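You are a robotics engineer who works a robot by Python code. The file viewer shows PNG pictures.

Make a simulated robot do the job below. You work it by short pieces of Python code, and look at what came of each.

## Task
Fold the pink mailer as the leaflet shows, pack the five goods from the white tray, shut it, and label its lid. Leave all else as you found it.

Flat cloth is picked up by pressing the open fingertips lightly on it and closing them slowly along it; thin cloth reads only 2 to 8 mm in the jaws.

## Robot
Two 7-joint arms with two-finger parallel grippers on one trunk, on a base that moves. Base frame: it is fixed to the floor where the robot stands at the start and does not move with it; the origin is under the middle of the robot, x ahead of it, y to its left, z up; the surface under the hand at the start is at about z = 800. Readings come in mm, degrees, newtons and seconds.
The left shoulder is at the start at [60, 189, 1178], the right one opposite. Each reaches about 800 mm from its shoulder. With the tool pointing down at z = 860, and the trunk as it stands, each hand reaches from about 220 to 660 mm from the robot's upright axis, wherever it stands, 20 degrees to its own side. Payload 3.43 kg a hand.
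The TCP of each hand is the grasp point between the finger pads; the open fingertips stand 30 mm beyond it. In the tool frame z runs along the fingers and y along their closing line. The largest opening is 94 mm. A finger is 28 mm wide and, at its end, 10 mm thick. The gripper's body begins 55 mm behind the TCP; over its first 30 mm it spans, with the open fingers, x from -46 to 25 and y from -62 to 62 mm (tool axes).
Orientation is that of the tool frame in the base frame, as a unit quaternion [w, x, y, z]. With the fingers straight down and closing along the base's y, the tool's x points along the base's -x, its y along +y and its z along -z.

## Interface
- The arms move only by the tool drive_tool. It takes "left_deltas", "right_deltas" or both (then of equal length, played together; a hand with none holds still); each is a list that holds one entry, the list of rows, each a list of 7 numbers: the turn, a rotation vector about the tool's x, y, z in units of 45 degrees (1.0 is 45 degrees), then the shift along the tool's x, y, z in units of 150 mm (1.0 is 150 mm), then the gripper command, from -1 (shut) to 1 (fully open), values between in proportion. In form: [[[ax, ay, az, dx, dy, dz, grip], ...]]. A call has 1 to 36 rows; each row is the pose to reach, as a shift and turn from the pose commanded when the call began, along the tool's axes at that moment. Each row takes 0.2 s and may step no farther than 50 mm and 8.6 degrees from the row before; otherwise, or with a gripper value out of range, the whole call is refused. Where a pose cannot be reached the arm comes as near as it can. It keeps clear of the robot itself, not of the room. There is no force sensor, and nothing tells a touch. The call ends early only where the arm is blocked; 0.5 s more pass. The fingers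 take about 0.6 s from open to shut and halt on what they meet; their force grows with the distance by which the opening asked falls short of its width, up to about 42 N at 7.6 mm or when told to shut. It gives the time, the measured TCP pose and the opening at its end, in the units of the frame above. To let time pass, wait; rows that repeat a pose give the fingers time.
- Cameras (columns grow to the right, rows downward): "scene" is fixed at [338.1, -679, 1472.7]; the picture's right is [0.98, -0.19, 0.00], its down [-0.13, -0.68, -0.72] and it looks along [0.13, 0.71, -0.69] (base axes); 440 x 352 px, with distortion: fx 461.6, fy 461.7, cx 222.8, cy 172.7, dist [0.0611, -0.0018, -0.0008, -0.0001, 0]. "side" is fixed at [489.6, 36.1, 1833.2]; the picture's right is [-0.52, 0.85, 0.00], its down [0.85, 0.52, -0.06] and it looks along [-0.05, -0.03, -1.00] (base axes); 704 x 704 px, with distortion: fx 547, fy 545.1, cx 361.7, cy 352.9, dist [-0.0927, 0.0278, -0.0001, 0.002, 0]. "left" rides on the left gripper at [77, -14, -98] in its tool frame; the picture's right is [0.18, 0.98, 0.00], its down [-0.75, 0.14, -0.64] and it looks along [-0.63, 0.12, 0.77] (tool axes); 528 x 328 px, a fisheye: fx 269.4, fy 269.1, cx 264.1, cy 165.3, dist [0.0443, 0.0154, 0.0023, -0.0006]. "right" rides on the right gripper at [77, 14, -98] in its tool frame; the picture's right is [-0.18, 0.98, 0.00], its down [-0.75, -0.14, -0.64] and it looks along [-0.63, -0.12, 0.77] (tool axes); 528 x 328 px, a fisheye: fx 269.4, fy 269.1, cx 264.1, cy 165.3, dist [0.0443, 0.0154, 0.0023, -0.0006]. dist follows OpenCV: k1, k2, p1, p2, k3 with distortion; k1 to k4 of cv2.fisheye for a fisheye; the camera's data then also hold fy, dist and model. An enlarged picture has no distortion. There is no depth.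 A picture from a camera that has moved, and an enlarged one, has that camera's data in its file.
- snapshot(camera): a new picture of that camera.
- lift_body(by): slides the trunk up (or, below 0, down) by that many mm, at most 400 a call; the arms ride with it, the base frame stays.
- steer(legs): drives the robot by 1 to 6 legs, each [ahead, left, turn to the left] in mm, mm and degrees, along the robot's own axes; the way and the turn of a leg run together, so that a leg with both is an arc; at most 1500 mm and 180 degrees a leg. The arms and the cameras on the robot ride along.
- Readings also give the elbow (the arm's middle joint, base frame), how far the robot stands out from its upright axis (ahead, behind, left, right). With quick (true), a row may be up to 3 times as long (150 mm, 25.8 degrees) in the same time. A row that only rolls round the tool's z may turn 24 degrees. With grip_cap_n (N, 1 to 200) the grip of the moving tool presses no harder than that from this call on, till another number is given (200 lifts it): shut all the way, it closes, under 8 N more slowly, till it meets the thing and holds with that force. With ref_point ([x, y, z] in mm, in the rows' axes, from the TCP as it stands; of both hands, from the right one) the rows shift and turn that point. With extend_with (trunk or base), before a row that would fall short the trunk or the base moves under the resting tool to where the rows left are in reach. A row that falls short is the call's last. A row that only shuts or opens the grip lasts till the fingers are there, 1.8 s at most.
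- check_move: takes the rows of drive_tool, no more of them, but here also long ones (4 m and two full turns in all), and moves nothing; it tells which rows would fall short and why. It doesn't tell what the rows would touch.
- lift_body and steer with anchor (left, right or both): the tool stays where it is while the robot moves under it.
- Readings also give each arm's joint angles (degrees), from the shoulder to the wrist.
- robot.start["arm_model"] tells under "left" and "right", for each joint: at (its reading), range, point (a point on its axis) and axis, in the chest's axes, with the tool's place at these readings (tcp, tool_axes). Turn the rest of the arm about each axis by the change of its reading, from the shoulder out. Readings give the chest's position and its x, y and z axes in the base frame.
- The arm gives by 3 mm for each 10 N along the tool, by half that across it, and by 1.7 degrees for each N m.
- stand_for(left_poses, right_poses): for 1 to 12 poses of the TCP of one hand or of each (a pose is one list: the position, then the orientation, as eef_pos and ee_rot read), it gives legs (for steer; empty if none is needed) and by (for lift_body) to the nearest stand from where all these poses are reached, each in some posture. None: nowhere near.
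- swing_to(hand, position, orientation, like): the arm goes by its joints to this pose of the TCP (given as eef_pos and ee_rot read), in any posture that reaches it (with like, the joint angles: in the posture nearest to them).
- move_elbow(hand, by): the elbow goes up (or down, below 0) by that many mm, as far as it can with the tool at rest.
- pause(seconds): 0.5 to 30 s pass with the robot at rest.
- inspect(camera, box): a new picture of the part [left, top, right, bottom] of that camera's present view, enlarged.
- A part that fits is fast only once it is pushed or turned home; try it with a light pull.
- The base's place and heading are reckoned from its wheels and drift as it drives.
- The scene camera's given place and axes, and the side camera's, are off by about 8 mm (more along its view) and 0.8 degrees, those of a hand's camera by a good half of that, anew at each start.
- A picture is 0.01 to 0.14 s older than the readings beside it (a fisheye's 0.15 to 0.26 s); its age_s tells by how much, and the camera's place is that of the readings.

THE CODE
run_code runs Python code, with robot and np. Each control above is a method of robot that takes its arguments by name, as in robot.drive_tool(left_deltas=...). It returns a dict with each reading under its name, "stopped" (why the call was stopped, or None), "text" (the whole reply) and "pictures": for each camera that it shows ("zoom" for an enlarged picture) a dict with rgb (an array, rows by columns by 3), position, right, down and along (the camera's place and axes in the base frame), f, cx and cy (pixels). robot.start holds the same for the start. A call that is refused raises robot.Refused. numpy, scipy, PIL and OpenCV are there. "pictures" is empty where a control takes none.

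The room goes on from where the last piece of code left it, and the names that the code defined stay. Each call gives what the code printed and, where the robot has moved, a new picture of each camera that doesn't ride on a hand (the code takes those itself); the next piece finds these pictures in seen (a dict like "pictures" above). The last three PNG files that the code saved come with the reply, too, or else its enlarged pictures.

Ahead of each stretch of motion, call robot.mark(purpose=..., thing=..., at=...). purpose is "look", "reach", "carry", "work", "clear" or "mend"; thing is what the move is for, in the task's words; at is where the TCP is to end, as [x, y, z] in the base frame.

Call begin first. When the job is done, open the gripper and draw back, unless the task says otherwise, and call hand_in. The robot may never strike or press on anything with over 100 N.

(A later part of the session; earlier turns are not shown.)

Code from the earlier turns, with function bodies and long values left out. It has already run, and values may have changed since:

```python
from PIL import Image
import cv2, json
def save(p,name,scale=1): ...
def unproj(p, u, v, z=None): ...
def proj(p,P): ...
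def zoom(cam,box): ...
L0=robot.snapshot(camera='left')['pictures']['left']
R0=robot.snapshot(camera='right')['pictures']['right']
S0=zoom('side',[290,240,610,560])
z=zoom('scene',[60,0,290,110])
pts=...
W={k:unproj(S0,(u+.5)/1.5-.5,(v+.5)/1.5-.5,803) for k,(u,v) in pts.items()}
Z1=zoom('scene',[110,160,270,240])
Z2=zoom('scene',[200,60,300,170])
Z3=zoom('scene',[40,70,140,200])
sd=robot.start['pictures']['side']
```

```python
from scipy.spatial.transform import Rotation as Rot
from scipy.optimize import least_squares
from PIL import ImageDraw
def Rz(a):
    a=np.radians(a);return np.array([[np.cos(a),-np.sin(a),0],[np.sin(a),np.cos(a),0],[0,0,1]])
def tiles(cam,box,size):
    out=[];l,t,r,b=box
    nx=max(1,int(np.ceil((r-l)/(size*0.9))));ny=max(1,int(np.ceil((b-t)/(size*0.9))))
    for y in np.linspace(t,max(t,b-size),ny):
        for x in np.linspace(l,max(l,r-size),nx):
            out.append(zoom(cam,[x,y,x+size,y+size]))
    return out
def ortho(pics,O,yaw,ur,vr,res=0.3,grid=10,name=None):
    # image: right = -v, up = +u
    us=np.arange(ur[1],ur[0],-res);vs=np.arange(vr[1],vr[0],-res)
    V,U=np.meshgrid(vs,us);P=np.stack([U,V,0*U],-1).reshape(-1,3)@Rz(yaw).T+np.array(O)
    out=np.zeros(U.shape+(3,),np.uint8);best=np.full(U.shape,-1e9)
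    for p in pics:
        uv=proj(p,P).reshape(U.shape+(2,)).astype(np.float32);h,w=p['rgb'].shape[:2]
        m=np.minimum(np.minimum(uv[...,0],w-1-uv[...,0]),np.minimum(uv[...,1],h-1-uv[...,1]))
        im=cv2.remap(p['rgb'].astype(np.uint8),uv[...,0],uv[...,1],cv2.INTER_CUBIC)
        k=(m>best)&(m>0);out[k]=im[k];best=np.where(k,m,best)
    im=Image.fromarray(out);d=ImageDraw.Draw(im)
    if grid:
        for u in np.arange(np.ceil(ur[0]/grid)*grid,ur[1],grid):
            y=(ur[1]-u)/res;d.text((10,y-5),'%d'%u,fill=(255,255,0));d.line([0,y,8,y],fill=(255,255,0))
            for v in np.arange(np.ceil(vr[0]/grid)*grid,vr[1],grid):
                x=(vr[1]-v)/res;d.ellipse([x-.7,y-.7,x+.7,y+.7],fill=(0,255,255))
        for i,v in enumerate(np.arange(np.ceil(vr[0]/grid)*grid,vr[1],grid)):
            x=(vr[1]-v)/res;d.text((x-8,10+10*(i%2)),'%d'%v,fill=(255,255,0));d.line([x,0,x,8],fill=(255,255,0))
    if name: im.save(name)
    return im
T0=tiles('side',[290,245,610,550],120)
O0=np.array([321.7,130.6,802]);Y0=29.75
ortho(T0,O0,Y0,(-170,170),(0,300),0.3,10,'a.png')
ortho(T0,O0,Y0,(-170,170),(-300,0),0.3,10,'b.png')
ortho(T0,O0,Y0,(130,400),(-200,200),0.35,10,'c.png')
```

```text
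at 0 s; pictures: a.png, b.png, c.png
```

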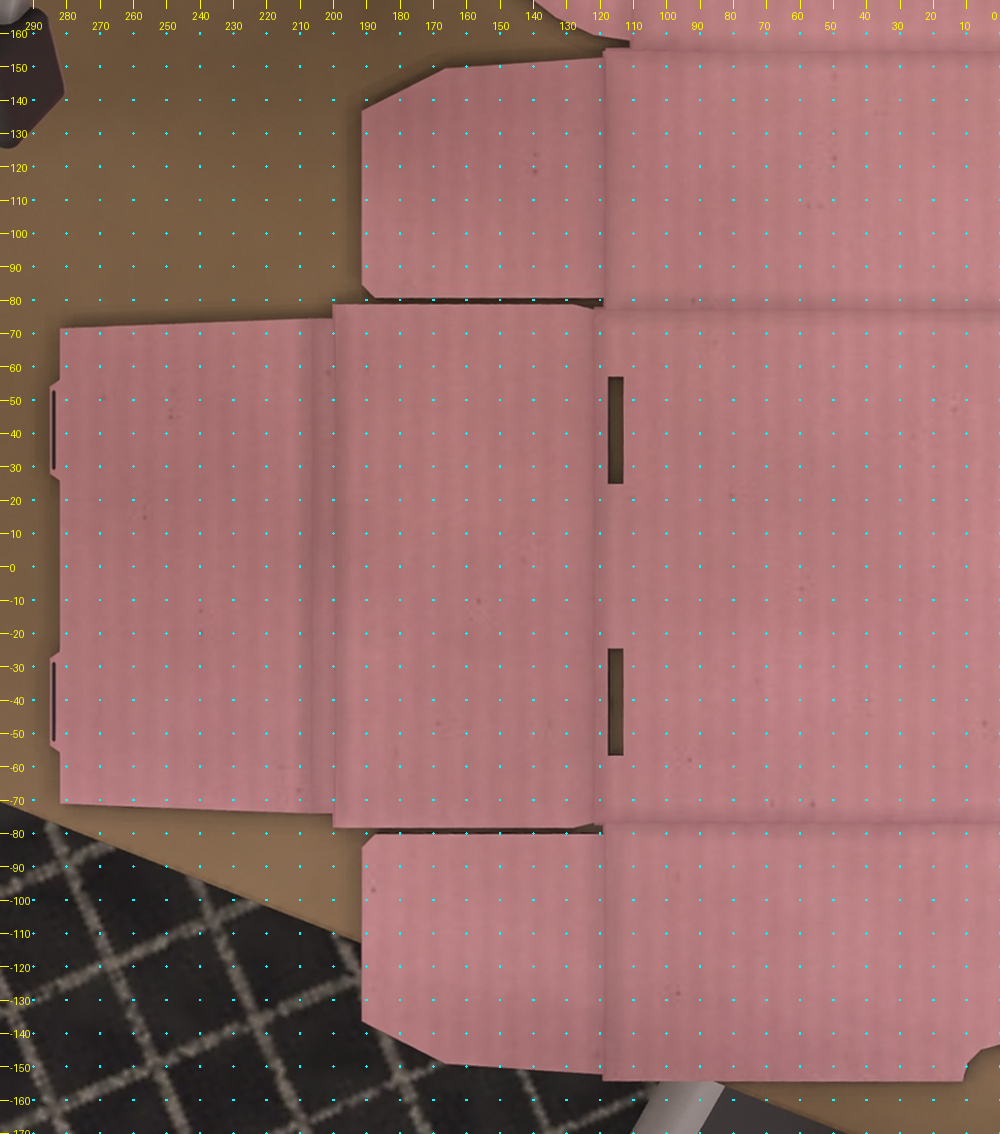

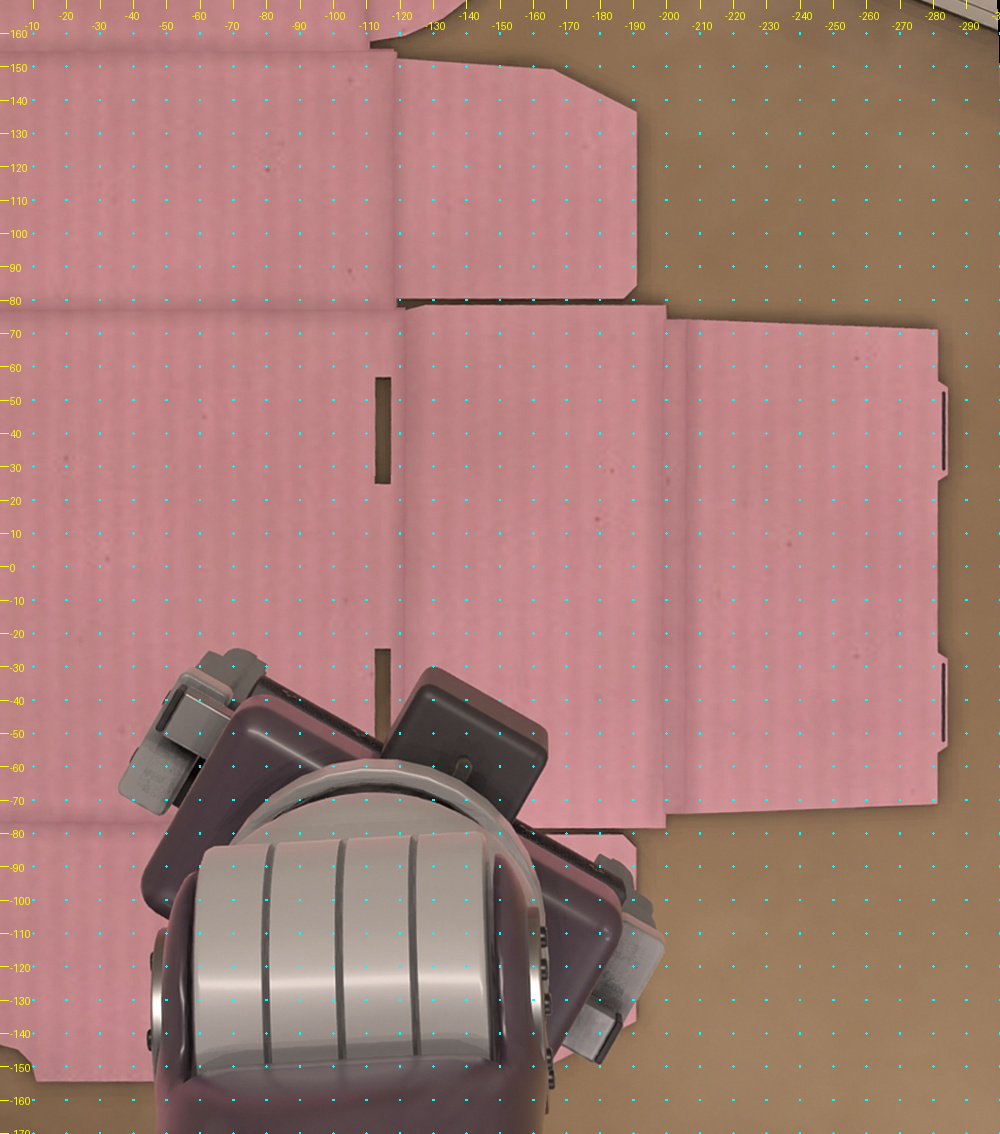

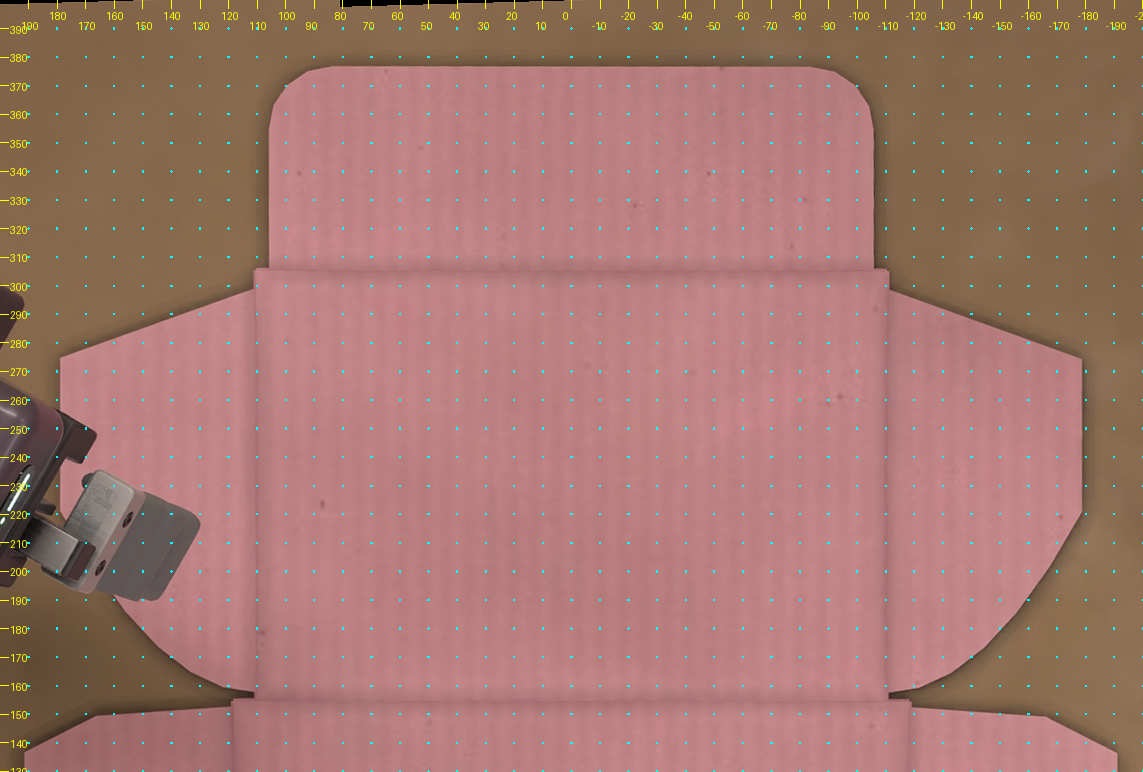

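```python
src=r'''
def T(R=np.eye(3),p=(0,0,0)):
    M=np.eye(4);M[:3,:3]=R;M[:3,3]=p;return M
def rot(ax,a):
    ax=np.array(ax,float);return Rot.from_rotvec(ax/np.linalg.norm(ax)*np.radians(a)).as_matrix()
def hinge(pt,ax,a):
    R=rot(ax,a);pt=np.array(pt,float);return T(R,pt-R@pt)
def ap(M,P):
    P=np.array(P,float);return P@M[:3,:3].T+M[:3,3]
def q2R(q): return Rot.from_quat([q[1],q[2],q[3],q[0]]).as_matrix()
def R2q(R):
    q=Rot.from_matrix(R).as_quat();return [float(q[3]),float(q[0]),float(q[1]),float(q[2])]
# blank: w=0 is the mid plane of the board
PAN={}
PAN['floor']=(None,None,None,[(77,121.5),(77,-121.5),(-77,-121.5),(-77,121.5)])
PAN['front']=('floor',(-77,0,0),(0,1,0),[(-77,118.7),(-154.5,118.7),(-154.5,11),(-149,9.5),(-145,5.5),(-143.5,0),(-145,-5.5),(-149,-9.5),(-154.5,-11),(-154.5,-118.7),(-77,-118.7)])
PAN['back']=('floor',(77,0,0),(0,-1,0),[(77,118.7),(155,118.7),(155,-118.7),(77,-118.7)])
PAN['lid']=('back',(154.5,0,0),(0,-1,0),[(154.5,111),(306,111),(306,-111),(154.5,-111)])
PAN['tuck']=('lid',(305.2,0,0),(0,-1,0),[(305.2,106),(355,106),(363,104.3),(370,99.7),(375,92.6),(376.7,84),(376.7,-84),(375,-92.6),(370,-99.7),(363,-104.3),(355,-106),(305.2,-106)])
for s,n in ((1,'L'),(-1,'R')):
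    m=lambda L:[(u,s*v) for u,v in L]
    PAN['earF'+n]=('front',(0,s*118.2,0),(s,0,0),m([(-80.2,118.2),(-80.2,187.3),(-84.2,191.3),(-136.3,191.3),(-149,166.2),(-152.5,118.2)]))
    PAN['earB'+n]=('back',(0,s*118.2,0),(s,0,0),m([(80.2,118.2),(80.2,187.3),(84.2,191.3),(136.3,191.3),(149,166.2),(152.5,118.2)]))
    PAN['side'+n]=('floor',(0,s*121.5,0),(s,0,0),m([(77,121.5),(78.5,128),(78.5,200),(-78.5,200),(-78.5,128),(-77,121.5)]))
    PAN['spine'+n]=('side'+n,(0,s*199.3,0),(s,0,0),m([(74.3,199.3),(74.2,206),(-74.2,206),(-74.3,199.3)]))
    PAN['inner'+n]=('spine'+n,(0,s*206,0),(s,0,0),m([(74.2,206),(71.2,281.5),(56,281.5),(54,284.6),(27.5,284.6),(25.5,281.5),(-25.5,281.5),(-27.5,284.6),(-54,284.6),(-56,281.5),(-71.2,281.5),(-74.2,206)]))
    PAN['flap'+n]=('lid',(0,s*110.3,0),(s,0,0),m([(157.3,110.3),(159.3,122.5),(164.6,133.5),(173.5,145.3),(185.6,156.3),(202,168.2),(220.7,179),(274.5,179),(298.7,110.3)]))
SLOTS=[[(a*25,s*112.8),(a*56.8,s*112.8),(a*56.8,s*117.4),(a*25,s*117.4)] for a in(1,-1) for s in(1,-1)]
def panT(ang):
    M={}
    for k,(par,pt,ax,poly) in PAN.items():
        M[k]=np.eye(4) if par is None else M[par]@hinge(pt,ax,ang.get(k,0))
    return M
def poly3(k,w=0): return np.array([(u,v,w) for u,v in PAN[k][3]],float)
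def overlay(p,B,ang,name=None,scale=1,col=(0,255,255),extra=None,only=None):
    im=Image.fromarray(p['rgb'].astype(np.uint8))
    if scale!=1: im=im.resize((int(im.width*scale),int(im.height*scale)),Image.LANCZOS)
    d=ImageDraw.Draw(im);M=panT(ang)
    def line(P,c,closed=True):
        Q=np.vstack([P,P[:1]]) if closed else P
        for a,b in zip(Q[:-1],Q[1:]):
            S=a+(b-a)*np.linspace(0,1,8)[:,None]
            if ((S-p['position'])@np.array(p['along'])).min()<10: continue
            uv=(proj(p,S)+.5)*scale-.5;d.line([tuple(x) for x in uv],fill=c,width=1)
    for k in PAN:
        if only is None or k in only: line(ap(B@M[k],poly3(k)),col)
    for s in SLOTS: line(ap(B,[(u,v,1) for u,v in s]),col)
    for P in (extra or []): line(np.array(P,float),(255,255,0))
    if name: im.save(name)
    return im
AM=robot.start['arm_model']
def fk(h,q,full=False):
    a=AM[h];M=np.eye(4);pts=[]
    for i in range(7):
        pts.append(ap(M,a['point'][i]));M=M@hinge(a['point'][i],a['axis'][i],q[i]-a['at'][i])
    E=M@T(np.array(a['tool_axes']).T,a['tcp'])
    return (E,np.array(pts)) if full else E
def ik(h,E,q0):
    rg=np.array(AM[h]['range']);q0=np.clip(np.array(q0,float),rg[:,0]+2.1,rg[:,1]-2.1)
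    def f(q):
        F=fk(h,q);return np.r_[F[:3,3]-E[:3,3],Rot.from_matrix(F[:3,:3]@E[:3,:3].T).as_rotvec()*200,(q-q0)*0.01]
    r=least_squares(f,q0,bounds=(rg[:,0]+2,rg[:,1]-2),max_nfev=60)
    return r.x,np.linalg.norm(r.fun[:6])
'''
exec(src)
ST=robot.start
def pose(r,h): return T(q2R(r[h+'_ee_rot']),r[h+'_eef_pos'])
# pictures for calibration, at the start
CAL=[]
def handpics(h,r):
    p=robot.snapshot(camera=h)['pictures'][h]
    zs=[zoom(h,b) for b in ([20,0,284,164],[132,0,396,164],[244,0,508,164],[60,60,300,209],[228,60,468,209])]
    return dict(h=h,E=pose(r,h),full=p,zs=zs,width=r[h+'_gripper_width'])
C0=[handpics('left',ST),handpics('right',ST)]
SC0=tiles('scene',[45,60,300,235],110)
B0=T(Rz(Y0),[321.7,130.6,801])
overlay(ST['pictures']['scene'],B0,{},'a.png',2.4)
overlay(C0[0]['zs'][1],B0,{},'b.png',2);overlay(C0[1]['zs'][1],B0,{},'c.png',2)
```

```text
at 0 s; pictures: a.png, b.png, c.png
```

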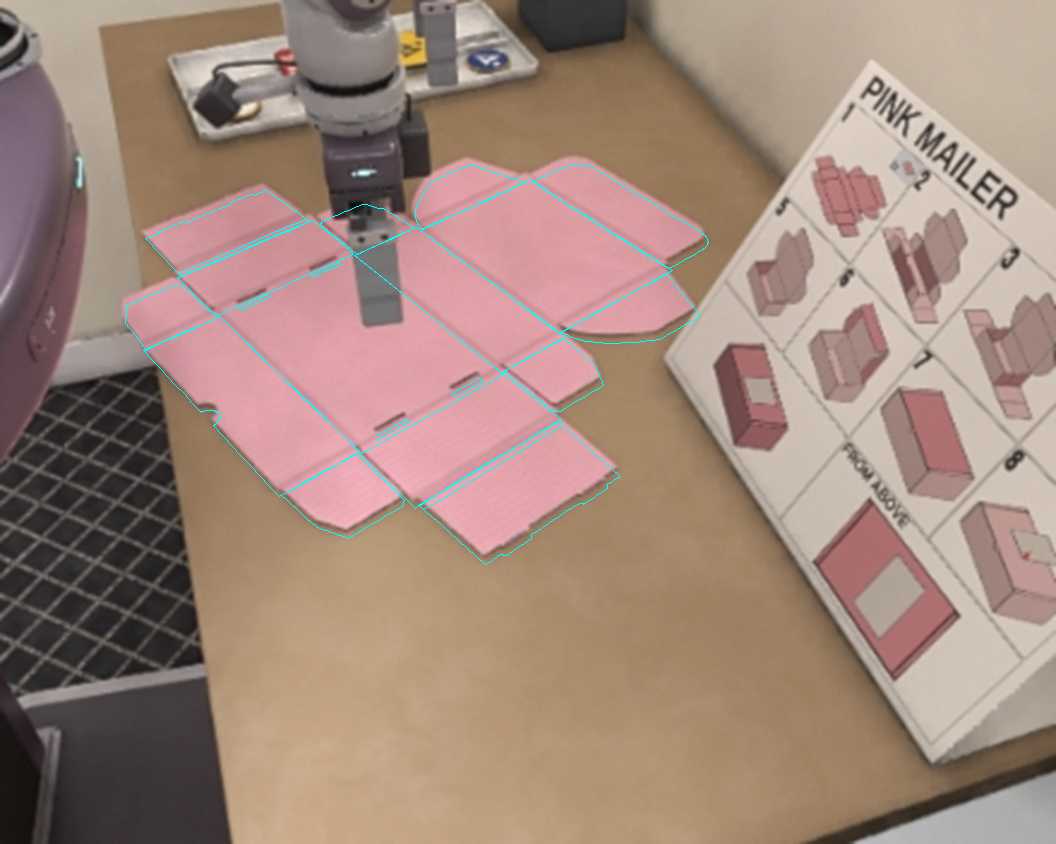

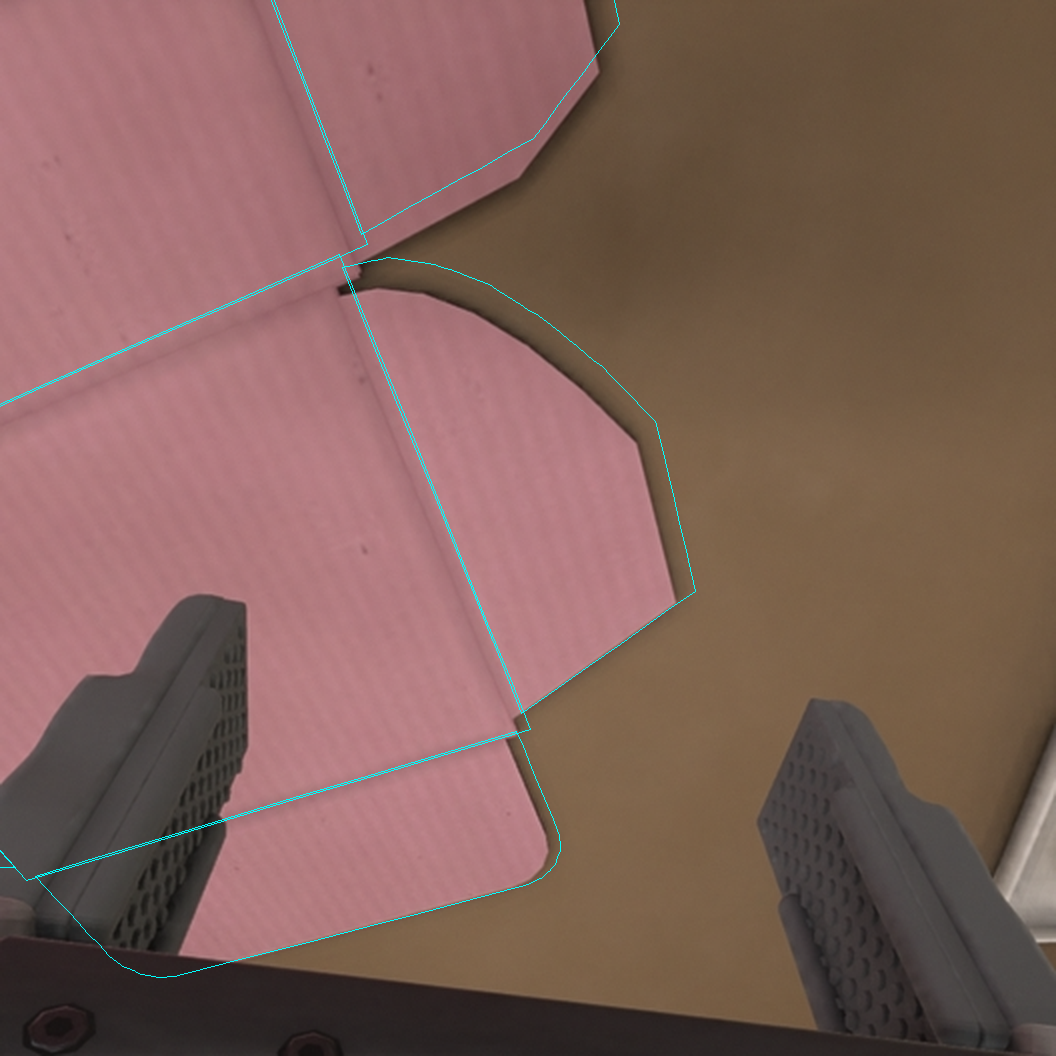

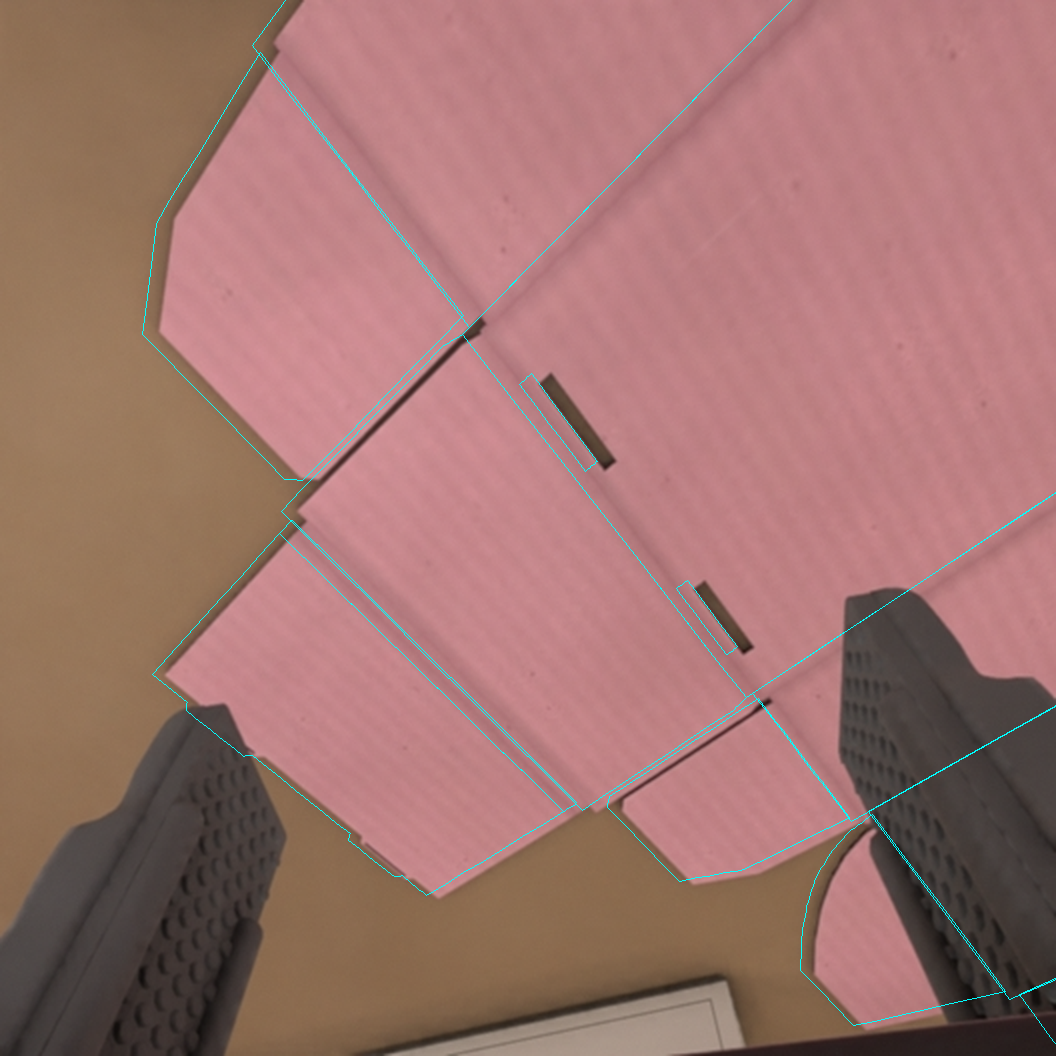

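```python
src2=r'''
from scipy.ndimage import map_coordinates, gaussian_filter1d
CC={c:np.zeros(6) for c in ('left','right','side','scene')}   # rotvec(deg), shift(mm) in the camera's own axes
def corr(p,cam,cc=None):
    c=CC[cam] if cc is None else cc
    R=np.array([p['right'],p['down'],p['along']],float).T
    U,_,Vt=np.linalg.svd(R);R=U@Vt
    R2=R@Rot.from_rotvec(np.radians(c[:3])).as_matrix()
    q=dict(p);q['position']=np.array(p['position'])+R@c[3:6];q['right'],q['down'],q['along']=R2.T
    return q
def free_edges(step=6):
    out=[]
    for k,(par,pt,ax,poly) in PAN.items():
        P=np.array(poly,float);area=np.sum(P[:,0]*np.roll(P[:,1],-1)-P[:,1]*np.roll(P[:,0],-1))
        for a,b in zip(P,np.roll(P,-1,0)):
            L=np.linalg.norm(b-a)
            if L<12: continue
            t=(b-a)/L;n=np.array([t[1],-t[0]])*np.sign(area)
            for s in np.arange(4,L-3,step):
                x=a+t*s;o=x+n*5
                if any(cv2.pointPolygonTest(np.array(PAN[j][3],np.float32),(float(o[0]),float(o[1])),False)>=0 for j in PAN): continue
                out.append((k,np.r_[x,1.0],np.r_[n,0],np.r_[t,0]))
    for sl in SLOTS:
        P=np.array(sl,float);c=P.mean(0)
        for a,b in zip(P,np.roll(P,-1,0)):
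            L=np.linalg.norm(b-a);t=(b-a)/L;n=np.array([t[1],-t[0]]);n*=np.sign(n@(c-a))
            for s in (np.arange(5,L-4,step) if L>10 else [L/2]): out.append(('floor',np.r_[a+t*s,1.0],np.r_[n,0],np.r_[t,0]))
    return out
FE=free_edges()
def pinkness(rgb):
    r=rgb.astype(float);return r[...,0]+r[...,2]-2*r[...,1]
def measure(p,B,ang,mm=4,only=None,pk=None):
    M=panT(ang);fe=[e for e in FE if only is None or e[0] in only]
    X=np.array([ap(B@M[e[0]],e[1]) for e in fe]);Xn=np.array([ap(B@M[e[0]],e[1]+e[2]) for e in fe]);Xt=np.array([ap(B@M[e[0]],e[1]+e[3]) for e in fe])
    a=proj(p,X);n=proj(p,Xn)-a;t=proj(p,Xt)-a;sc=np.linalg.norm(t,axis=1);t/=sc[:,None]
    nn=np.stack([t[:,1],-t[:,0]],1);nn*=np.sign((nn*n).sum(1))[:,None]
    h,w=p['rgb'].shape[:2];g=pinkness(p['rgb']);red=p['rgb'][...,0].astype(float);out=[]
    dep=(X-p['position'])@np.array(p['along'])
    for i,e in enumerate(fe):
        Rr=mm*p['f']/max(dep[i],1)+5
        if dep[i]<30 or not(Rr<a[i,0]<w-Rr and Rr<a[i,1]<h-Rr): continue
        s=np.arange(-Rr,Rr,.5);pts=a[i]+s[:,None]*nn[i]
        v=np.mean([map_coordinates(g,(pts+k*t[i]).T[::-1],order=1) for k in(-2,0,2)],0)
        rr=np.mean([map_coordinates(red,(pts+k*t[i]).T[::-1],order=1) for k in(-2,0,2)],0)
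        d=-gaussian_filter1d(v,2,order=1);d[:8]=0;d[-8:]=0;j=int(np.argmax(d))
        if j<=8 or j>=len(s)-9 or v[j-8]<42 or v[j+8]>22 or rr[j-8]<110: continue
        c=p['rgb'][int(pts[min(j+16,len(s)-1),1]),int(pts[min(j+16,len(s)-1),0])].astype(float)
        if c[0]-c[2]<12: continue   # not table behind it
        dj=0.5*(d[j-1]-d[j+1])/(d[j-1]-2*d[j]+d[j+1]+1e-9)
        out.append((e[0],e[1],a[i]+(s[j]+.5*dj)*nn[i],nn[i],dep[i]/p['f']))
    return out
def resid(p,B,M,obs):
    if not obs: return np.zeros(0)
    X=np.array([(B@M[o[0]])[:3]@np.r_[o[1],1] for o in obs]);a=proj(p,X)
    return ((a-np.array([o[2] for o in obs]))*np.array([o[3] for o in obs])).sum(1)*np.array([o[4] for o in obs])
'''
exec(src2)
views=[('side',p) for p in T0]+[('scene',p) for p in SC0]+[(c['h'],p) for c in C0 for p in c['zs'][:3]]
names=[k for k in PAN if k!='floor' and 'spine' not in k];cams=['left','right','side','scene']
def unpack(x):
    B=T(Rz(x[3]),x[:3]);ang=dict(zip(names,x[4:4+len(names)]));cc={c:x[4+len(names)+6*i:10+len(names)+6*i] for i,c in enumerate(cams)};return B,ang,cc
x=np.r_[321.7,130.6,801,Y0,np.zeros(len(names)+24)]
for mm in (9,5,2.5):
    B,ang,cc=unpack(x);OB=[measure(corr(p,c,cc[c]),B,ang,mm) for c,p in views]
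    def f(x):
        B,ang,cc=unpack(x);M=panT(ang)
        r=np.concatenate([resid(corr(p,c,cc[c]),B,M,o) for (c,p),o in zip(views,OB)])/0.5
        r=np.sign(r)*np.sqrt(np.log1p(r*r))*0.5
        pr=[cc[c]/np.r_[[.46]*3,4,4,7]/(0.55 if c in('left','right') else 1) for c in cams]
        return np.r_[r,np.concatenate(pr),x[4:4+len(names)]/2]
    s=least_squares(f,x,max_nfev=25);x=s.x
    B,ang,cc=unpack(x);M=panT(ang);print(mm,[len(o) for o in OB],x[:4].round(2))
np.set_printoptions(precision=2)
print({k:round(v,1) for k,v in ang.items()});print(cc)
print([round(float(np.median(np.abs(resid(corr(p,c,cc[c]),B,M,o)))),2) for (c,p),o in zip(views,OB) if o])
X0=x.copy();views0=views;OB0=OB
```

```text
9 [39, 21, 48, 56, 0, 54, 34, 36, 29, 74, 64, 112, 62, 57, 79, 88, 69, 47, 71, 120, 110] [324.6 132.6 797.9  29.6]
5 [39, 21, 51, 58, 0, 56, 35, 37, 30, 77, 67, 120, 65, 72, 87, 96, 72, 50, 73, 127, 118] [324.6 132.7 797.9  29.6]
2.5 [40, 21, 52, 59, 0, 56, 35, 37, 30, 78, 69, 118, 66, 77, 90, 100, 72, 51, 76, 126, 120] [324.6 132.7 797.9  29.6]
{'front': np.float64(0.2), 'back': np.float64(0.0), 'lid': np.float64(-0.2), 'tuck': np.float64(0.1), 'earFL': np.float64(-0.1), 'earBL': np.float64(-0.1), 'sideL': np.float64(-0.0), 'innerL': np.float64(0.0), 'flapL': np.float64(-0.1), 'earFR': np.float64(0.1), 'earBR': np.float64(0.1), 'sideR': np.float64(0.2), 'innerR': np.float64(-0.3), 'flapR': np.float64(0.1)}
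{'left': array([ 0.05,  0.48,  0.31,  2.28,  0.7 , -6.53]), 'right': array([ 0.14, -0.16, -0.07, -2.14,  0.15,  5.5 ]), 'side': array([-0.07, -0.03,  0.15,  0.4 ,  1.7 ,  3.3 ]), 'scene': array([-0.33,  0.26,  0.37,  0.12,  1.31,  2.4 ])}
[0.09, 0.01, 0.16, 0.07, 0.1, 0.15, 0.04, 0.14, 0.1, 0.09, 0.08, 0.07, 0.08, 0.12, 0.06, 0.06, 0.08, 0.14, 0.11, 0.14]
at 0 s; pictures: none, as the robot has not moved
```

```python
def fingerlines(E,wd):
    out=[]
    for s in(1,-1):
        y=s*wd/2
        out.append(ap(E,[(14,y,30),(-14,y,30),(-14,y,-20),(14,y,-20)]))
        out.append(ap(E,[(14,y,30),(-14,y,30),(-14,y+s*10,30),(14,y+s*10,30)]))
    return out
B,ang,cc=unpack(X0)
for c,nm in zip(C0,'ab'):
    z=zoom(c['h'],[130,60,400,230]);c['fz']=z
    overlay(corr(z,c['h'],cc[c['h']]),B,{},nm+'.png',2.4,extra=fingerlines(c['E'],c['width']),only=[])
z=zoom('scene',[120,70,200,150]);overlay(corr(z,'scene',cc['scene']),B,{},'c.png',2.4,extra=fingerlines(C0[1]['E'],94),only=[])
```

```text
at 0 s; pictures: a.png, b.png, c.png
```

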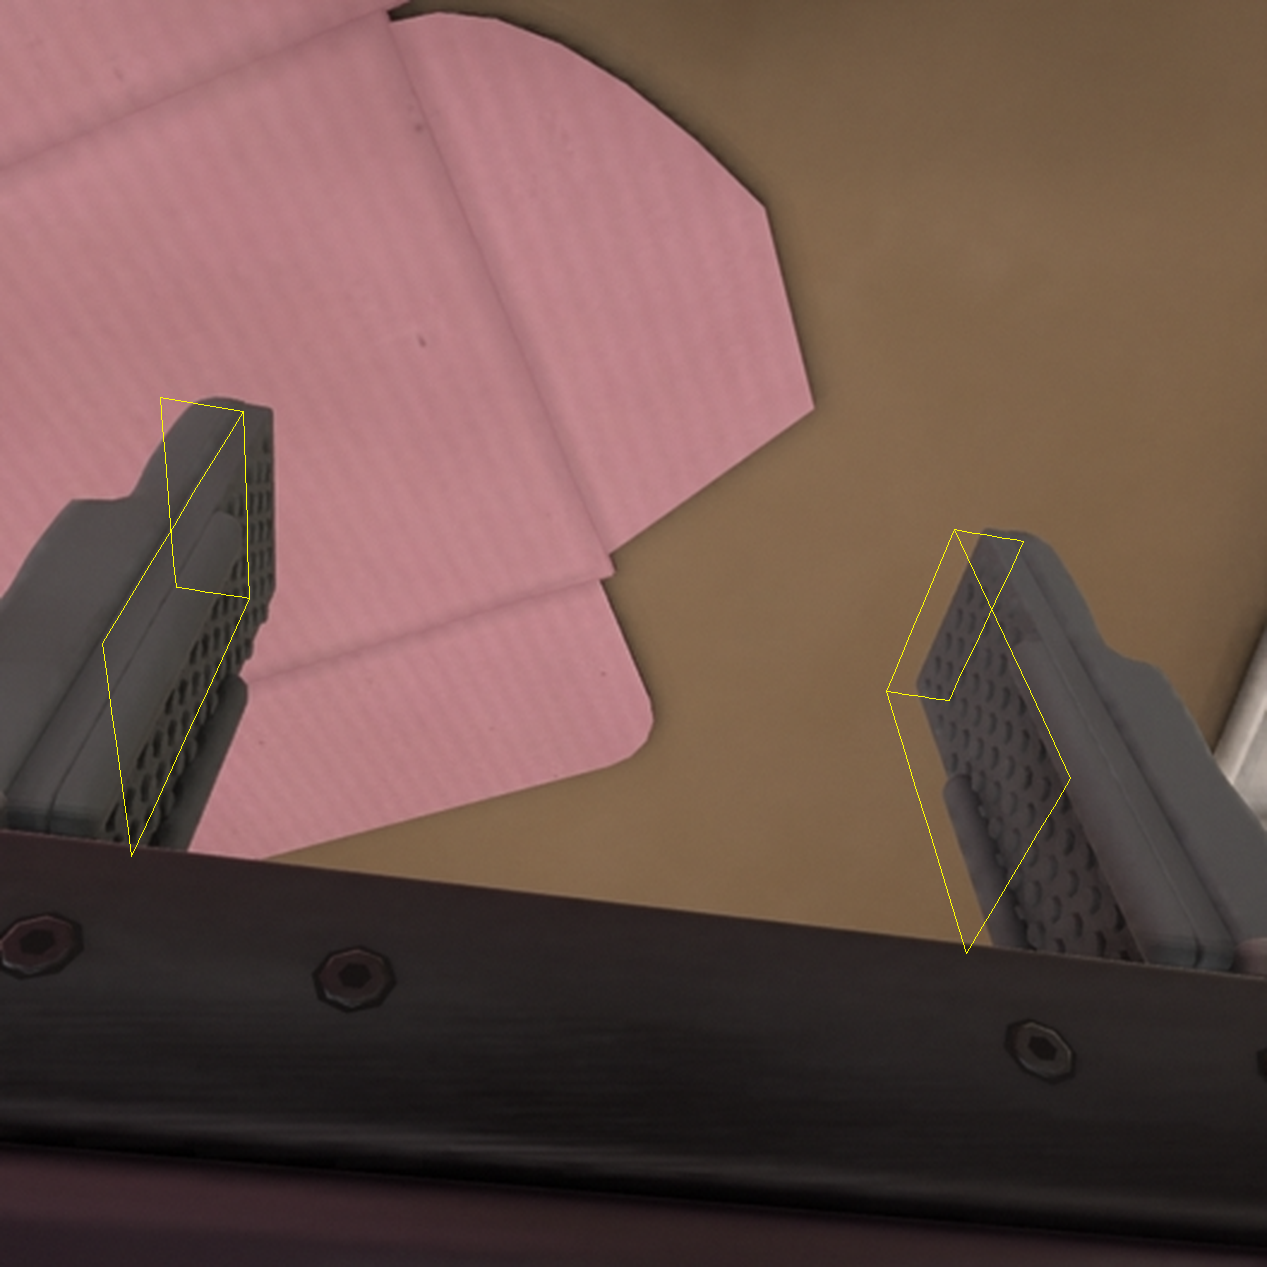

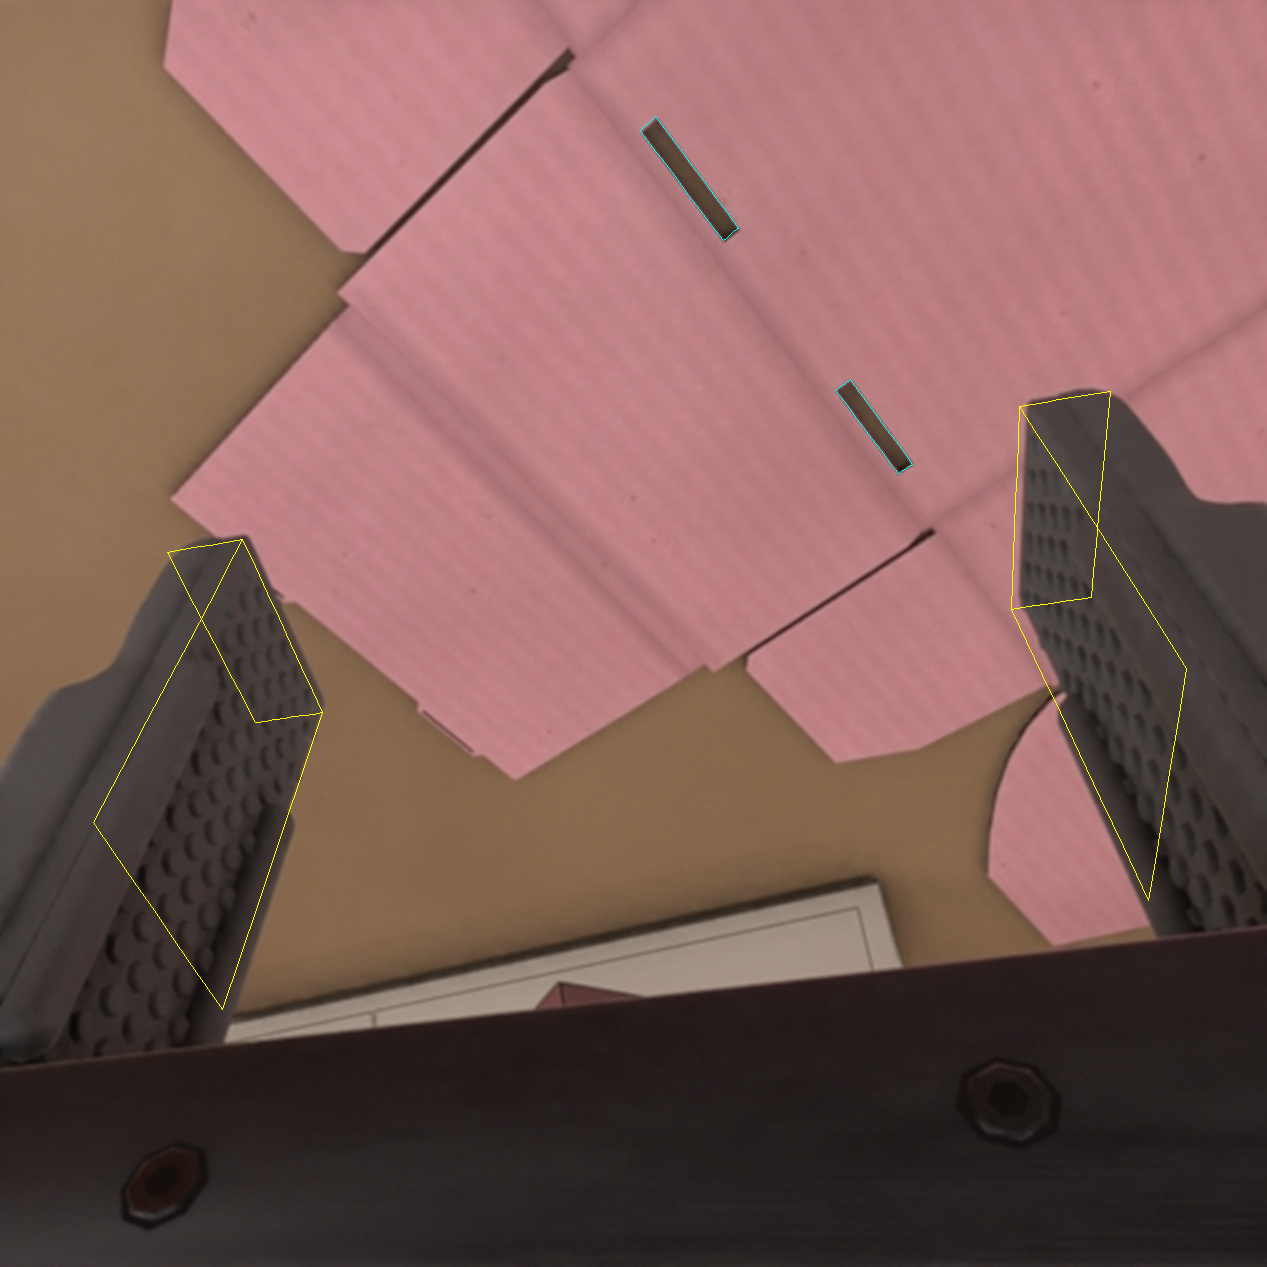

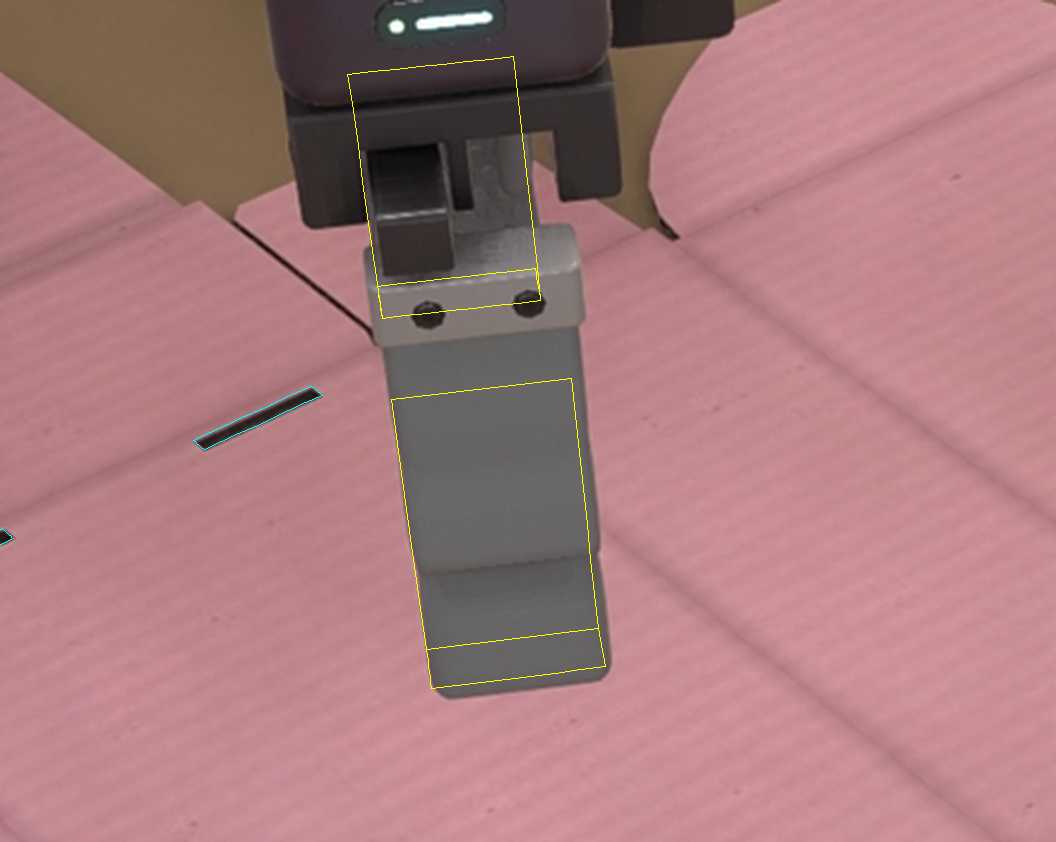

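```python
FP={'left':[((1,-1),(274,406)),((-1,-1),(277,590)),((1,1),(987,528)),((-1,1),(917,684))],
    'right':[((1,-1),(246,535)),((-1,-1),(323,710)),((1,1),(1028,400)),((-1,1),(1022,603))]}
SP={'left':[(-1,(353,977)),(1,(1041,1049))],'right':[(-1,(164,1185)),(1,(1008,1101))]}
def finger_res(cc,e):
    r=[]
    for c in C0:
        p=corr(c['fz'],c['h'],cc[c['h']])
        for (sx,sy),uv in FP[c['h']]:
            X=ap(c['E'],(sx*e[0],sy*47.0,30+e[1]));r+=list((proj(p,X)[0]-((np.array(uv)+.5)/2.4-.5))*140/p['f']/0.25)
        for sy,uv in SP[c['h']]:
            X=ap(c['E'],(e[2],sy*e[3],e[4]));r+=list((proj(p,X)[0]-((np.array(uv)+.5)/2.4-.5))*70/p['f']/0.12)
    return np.r_[r,(e[0]-14)/.5,e[1]/.4,(e[2]-25)/3,(e[4]+60)/10]
def f(y):
    B=T(Rz(y[3]),y[:3]);cc={c:y[4+6*i:10+6*i] for i,c in enumerate(cams)};M=panT({})
    r=np.concatenate([resid(corr(p,c,cc[c]),B,M,o) for (c,p),o in zip(views0,OB0)])/0.5
    r=np.sign(r)*np.sqrt(np.log1p(r*r))*0.5
    pr=[cc[c]/np.r_[[.46]*3,4,4,7]/(0.7 if c in('left','right') else 1) for c in cams]
    return np.r_[r,np.concatenate(pr),finger_res(cc,y[28:])]
y=np.r_[X0[:4],X0[4+len(names):],14,0,25,20,-60]
s=least_squares(f,y,max_nfev=30);y=s.x
print(y[:4],y[28:]);cc={c:y[4+6*i:10+6*i] for i,c in enumerate(cams)};print(cc);print(finger_res(cc,y[28:]))
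print('sd',np.sqrt(np.diag(np.linalg.inv(s.jac.T@s.jac)))[:4])
Y1=y.copy();CC.update({c:cc[c].copy() for c in cams})
RD=np.diag([-1.,1,-1])
def tryik(h,p,R,D,dz=0,q0=None):
    E=T(R,np.array([p[0]+D,p[1],p[2]+798-1176.8-dz]))
    q,e=ik(h,E,q0 if q0 is not None else AM[h]['at']);return q.round(0),round(e,1)
for D in (350,365,380):
    print(D)
    print(' front hook',tryik('right',(-107,-70,30),rot((0,1,0),-2.5)@Rz(90)@RD,D))
    print(' lid hook',tryik('right',(252,-127,30),rot((0,1,0),2)@Rz(90)@RD,D))
    print(' lid top',tryik('right',(30,-127,245),Rz(90)@RD,D))
    print(' lid end',tryik('right',(-100,-127,195),Rz(90)@RD,D))
    print(' side',tryik('right',(0,-235,30),rot((1,0,0),2.5)@RD,D))
    print(' pin',tryik('left',(30,60,30),RD,D))
```

```text
[326.32 130.54 796.66  29.44] [ 13.71  -0.04  22.76  21.76 -61.03]
{'left': array([-0.06,  0.69,  0.53, -2.39,  1.05, -5.6 ]), 'right': array([ 0.09, -0.5 ,  0.03, -2.05,  0.49,  6.86]), 'side': array([-0.12, -0.06,  0.29, -1.77,  0.77,  4.33]), 'scene': array([-0.26,  0.39,  0.44, -0.3 ,  4.9 ,  1.68])}
[-1.39  0.37 -1.19  0.92 -0.35 -1.65 -0.56  0.09  0.22  0.55 -0.19 -0.82 -0.06  1.    1.53 -0.97  1.02 -0.01  0.09 -0.64 -0.18 -0.24  0.32  0.34 -0.57 -0.1
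 -0.75 -0.1 ]
sd [0.29 0.25 0.51 0.06]
350
 front hook (array([-34.,  35.,  45., 116.,   5., -18., -60.]), np.float64(0.0))
 lid hook (array([ -7.,  90., -12.,  51.,   0.,  53., -84.]), np.float64(0.6))
 lid top (array([-11.,  12.,  19., 114.,  -0.,  35., -79.]), np.float64(0.0))
 lid end (array([-18.,   1.,  30., 138.,  -0.,  12., -72.]), np.float64(0.0))
 side (array([ 10.,  50.,  19., 115., -33.,  -4.,  23.]), np.float64(0.0))
 pin (array([-22.,  45.,  31.,  96.,   1.,   8.,  21.]), np.float64(0.0))
365
 front hook (array([-32.,  36.,  42., 116.,   5., -16., -62.]), np.float64(0.0))
 lid hook (array([ -6.,  92., -12.,  48.,   0.,  53., -84.]), np.float64(8.2))
 lid top (array([-11.,  14.,  19., 111.,  -0.,  36., -79.]), np.float64(0.0))
 lid end (array([-17.,   2.,  29., 135.,  -0.,  14., -73.]), np.float64(0.0))
 side (array([ 10.,  29.,  56.,  86.,  15.,   9., -25.]), np.float64(0.0))
 pin (array([-21.,  46.,  30.,  94.,   0.,  10.,  20.]), np.float64(0.0))
380
 front hook (array([-30.,  38.,  39., 115.,   5., -14., -65.]), np.float64(0.0))
 lid hook (array([ -6.,  93., -12.,  44.,   0.,  53., -84.]), np.float64(15.9))
 lid top (array([-10.,  17.,  18., 108.,  -0.,  38., -80.]), np.float64(0.0))
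 lid end (array([-16.,   4.,  29., 132.,  -0.,  15., -74.]), np.float64(0.0))
 side (array([ 10.,  33.,  50.,  88.,  14.,  10., -23.]), np.float64(0.0))
 pin (array([-20.,  48.,  28.,  91.,   0.,  13.,  20.]), np.float64(0.0))
at 0 s; pictures: none, as the robot has not moved
```

```python
def tri(obs):
    A=np.zeros((3,3));b=np.zeros(3);L=[]
    for p,uv in obs:
        o,d=unproj(p,*uv);M=np.eye(3)-np.outer(d,d);A+=M;b+=M@o;L.append((o,M))
    X=np.linalg.solve(A,b);return X,[round(float(np.linalg.norm(M@(X-o))),1) for o,M in L]
sd=corr(ST['pictures']['side'],'side');sc=corr(ST['pictures']['scene'],'scene')
print('LED',tri([(sc,(33,72)),(sd,(499,206))]))
print('leaflet bl',tri([(sc,(277,150)),(sd,(335,438))]),'br',tri([(sc,(388,317)),(sd,(135,351))]),'tl',tri([(sc,(363,25)),(sd,(285,555))]))
print('tray',tri([(sc,(224,29)),(sd,(592,586))]),tri([(sc,(84,57)),(sd,(657,381))]))
ZA=zoom('side',[584,430,704,550]);ZB=zoom('side',[584,584,704,704]);ZC=zoom('scene',[195,0,275,40])
save(ZA,'a.png');save(ZB,'b.png');save(ZC,'c.png',2)
TR0=dict(side=tiles('side',[580,370,704,704],120),scene=tiles('scene',[60,0,275,70],75),left=[zoom('left',b) for b in([380,0,528,100],[380,80,528,190],[400,180,510,280])])
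```

```text
LED (array([ 152.42,   70.32, 1029.5 ]), [0.3, 0.3])
leaflet bl (array([601.01,  40.29, 798.89]), [0.9, 0.9]) br (array([ 659.19, -374.05,  800.98]), [0.6, 0.6]) tl (array([ 750.01,   63.64, 1060.25]), [0.8, 0.8])
tray (array([594.17, 599.77, 801.87]), [2.3, 2.3]) (array([188.27, 514.64, 800.47]), [2.6, 2.6])
at 0 s; pictures: a.png, b.png, c.png
```

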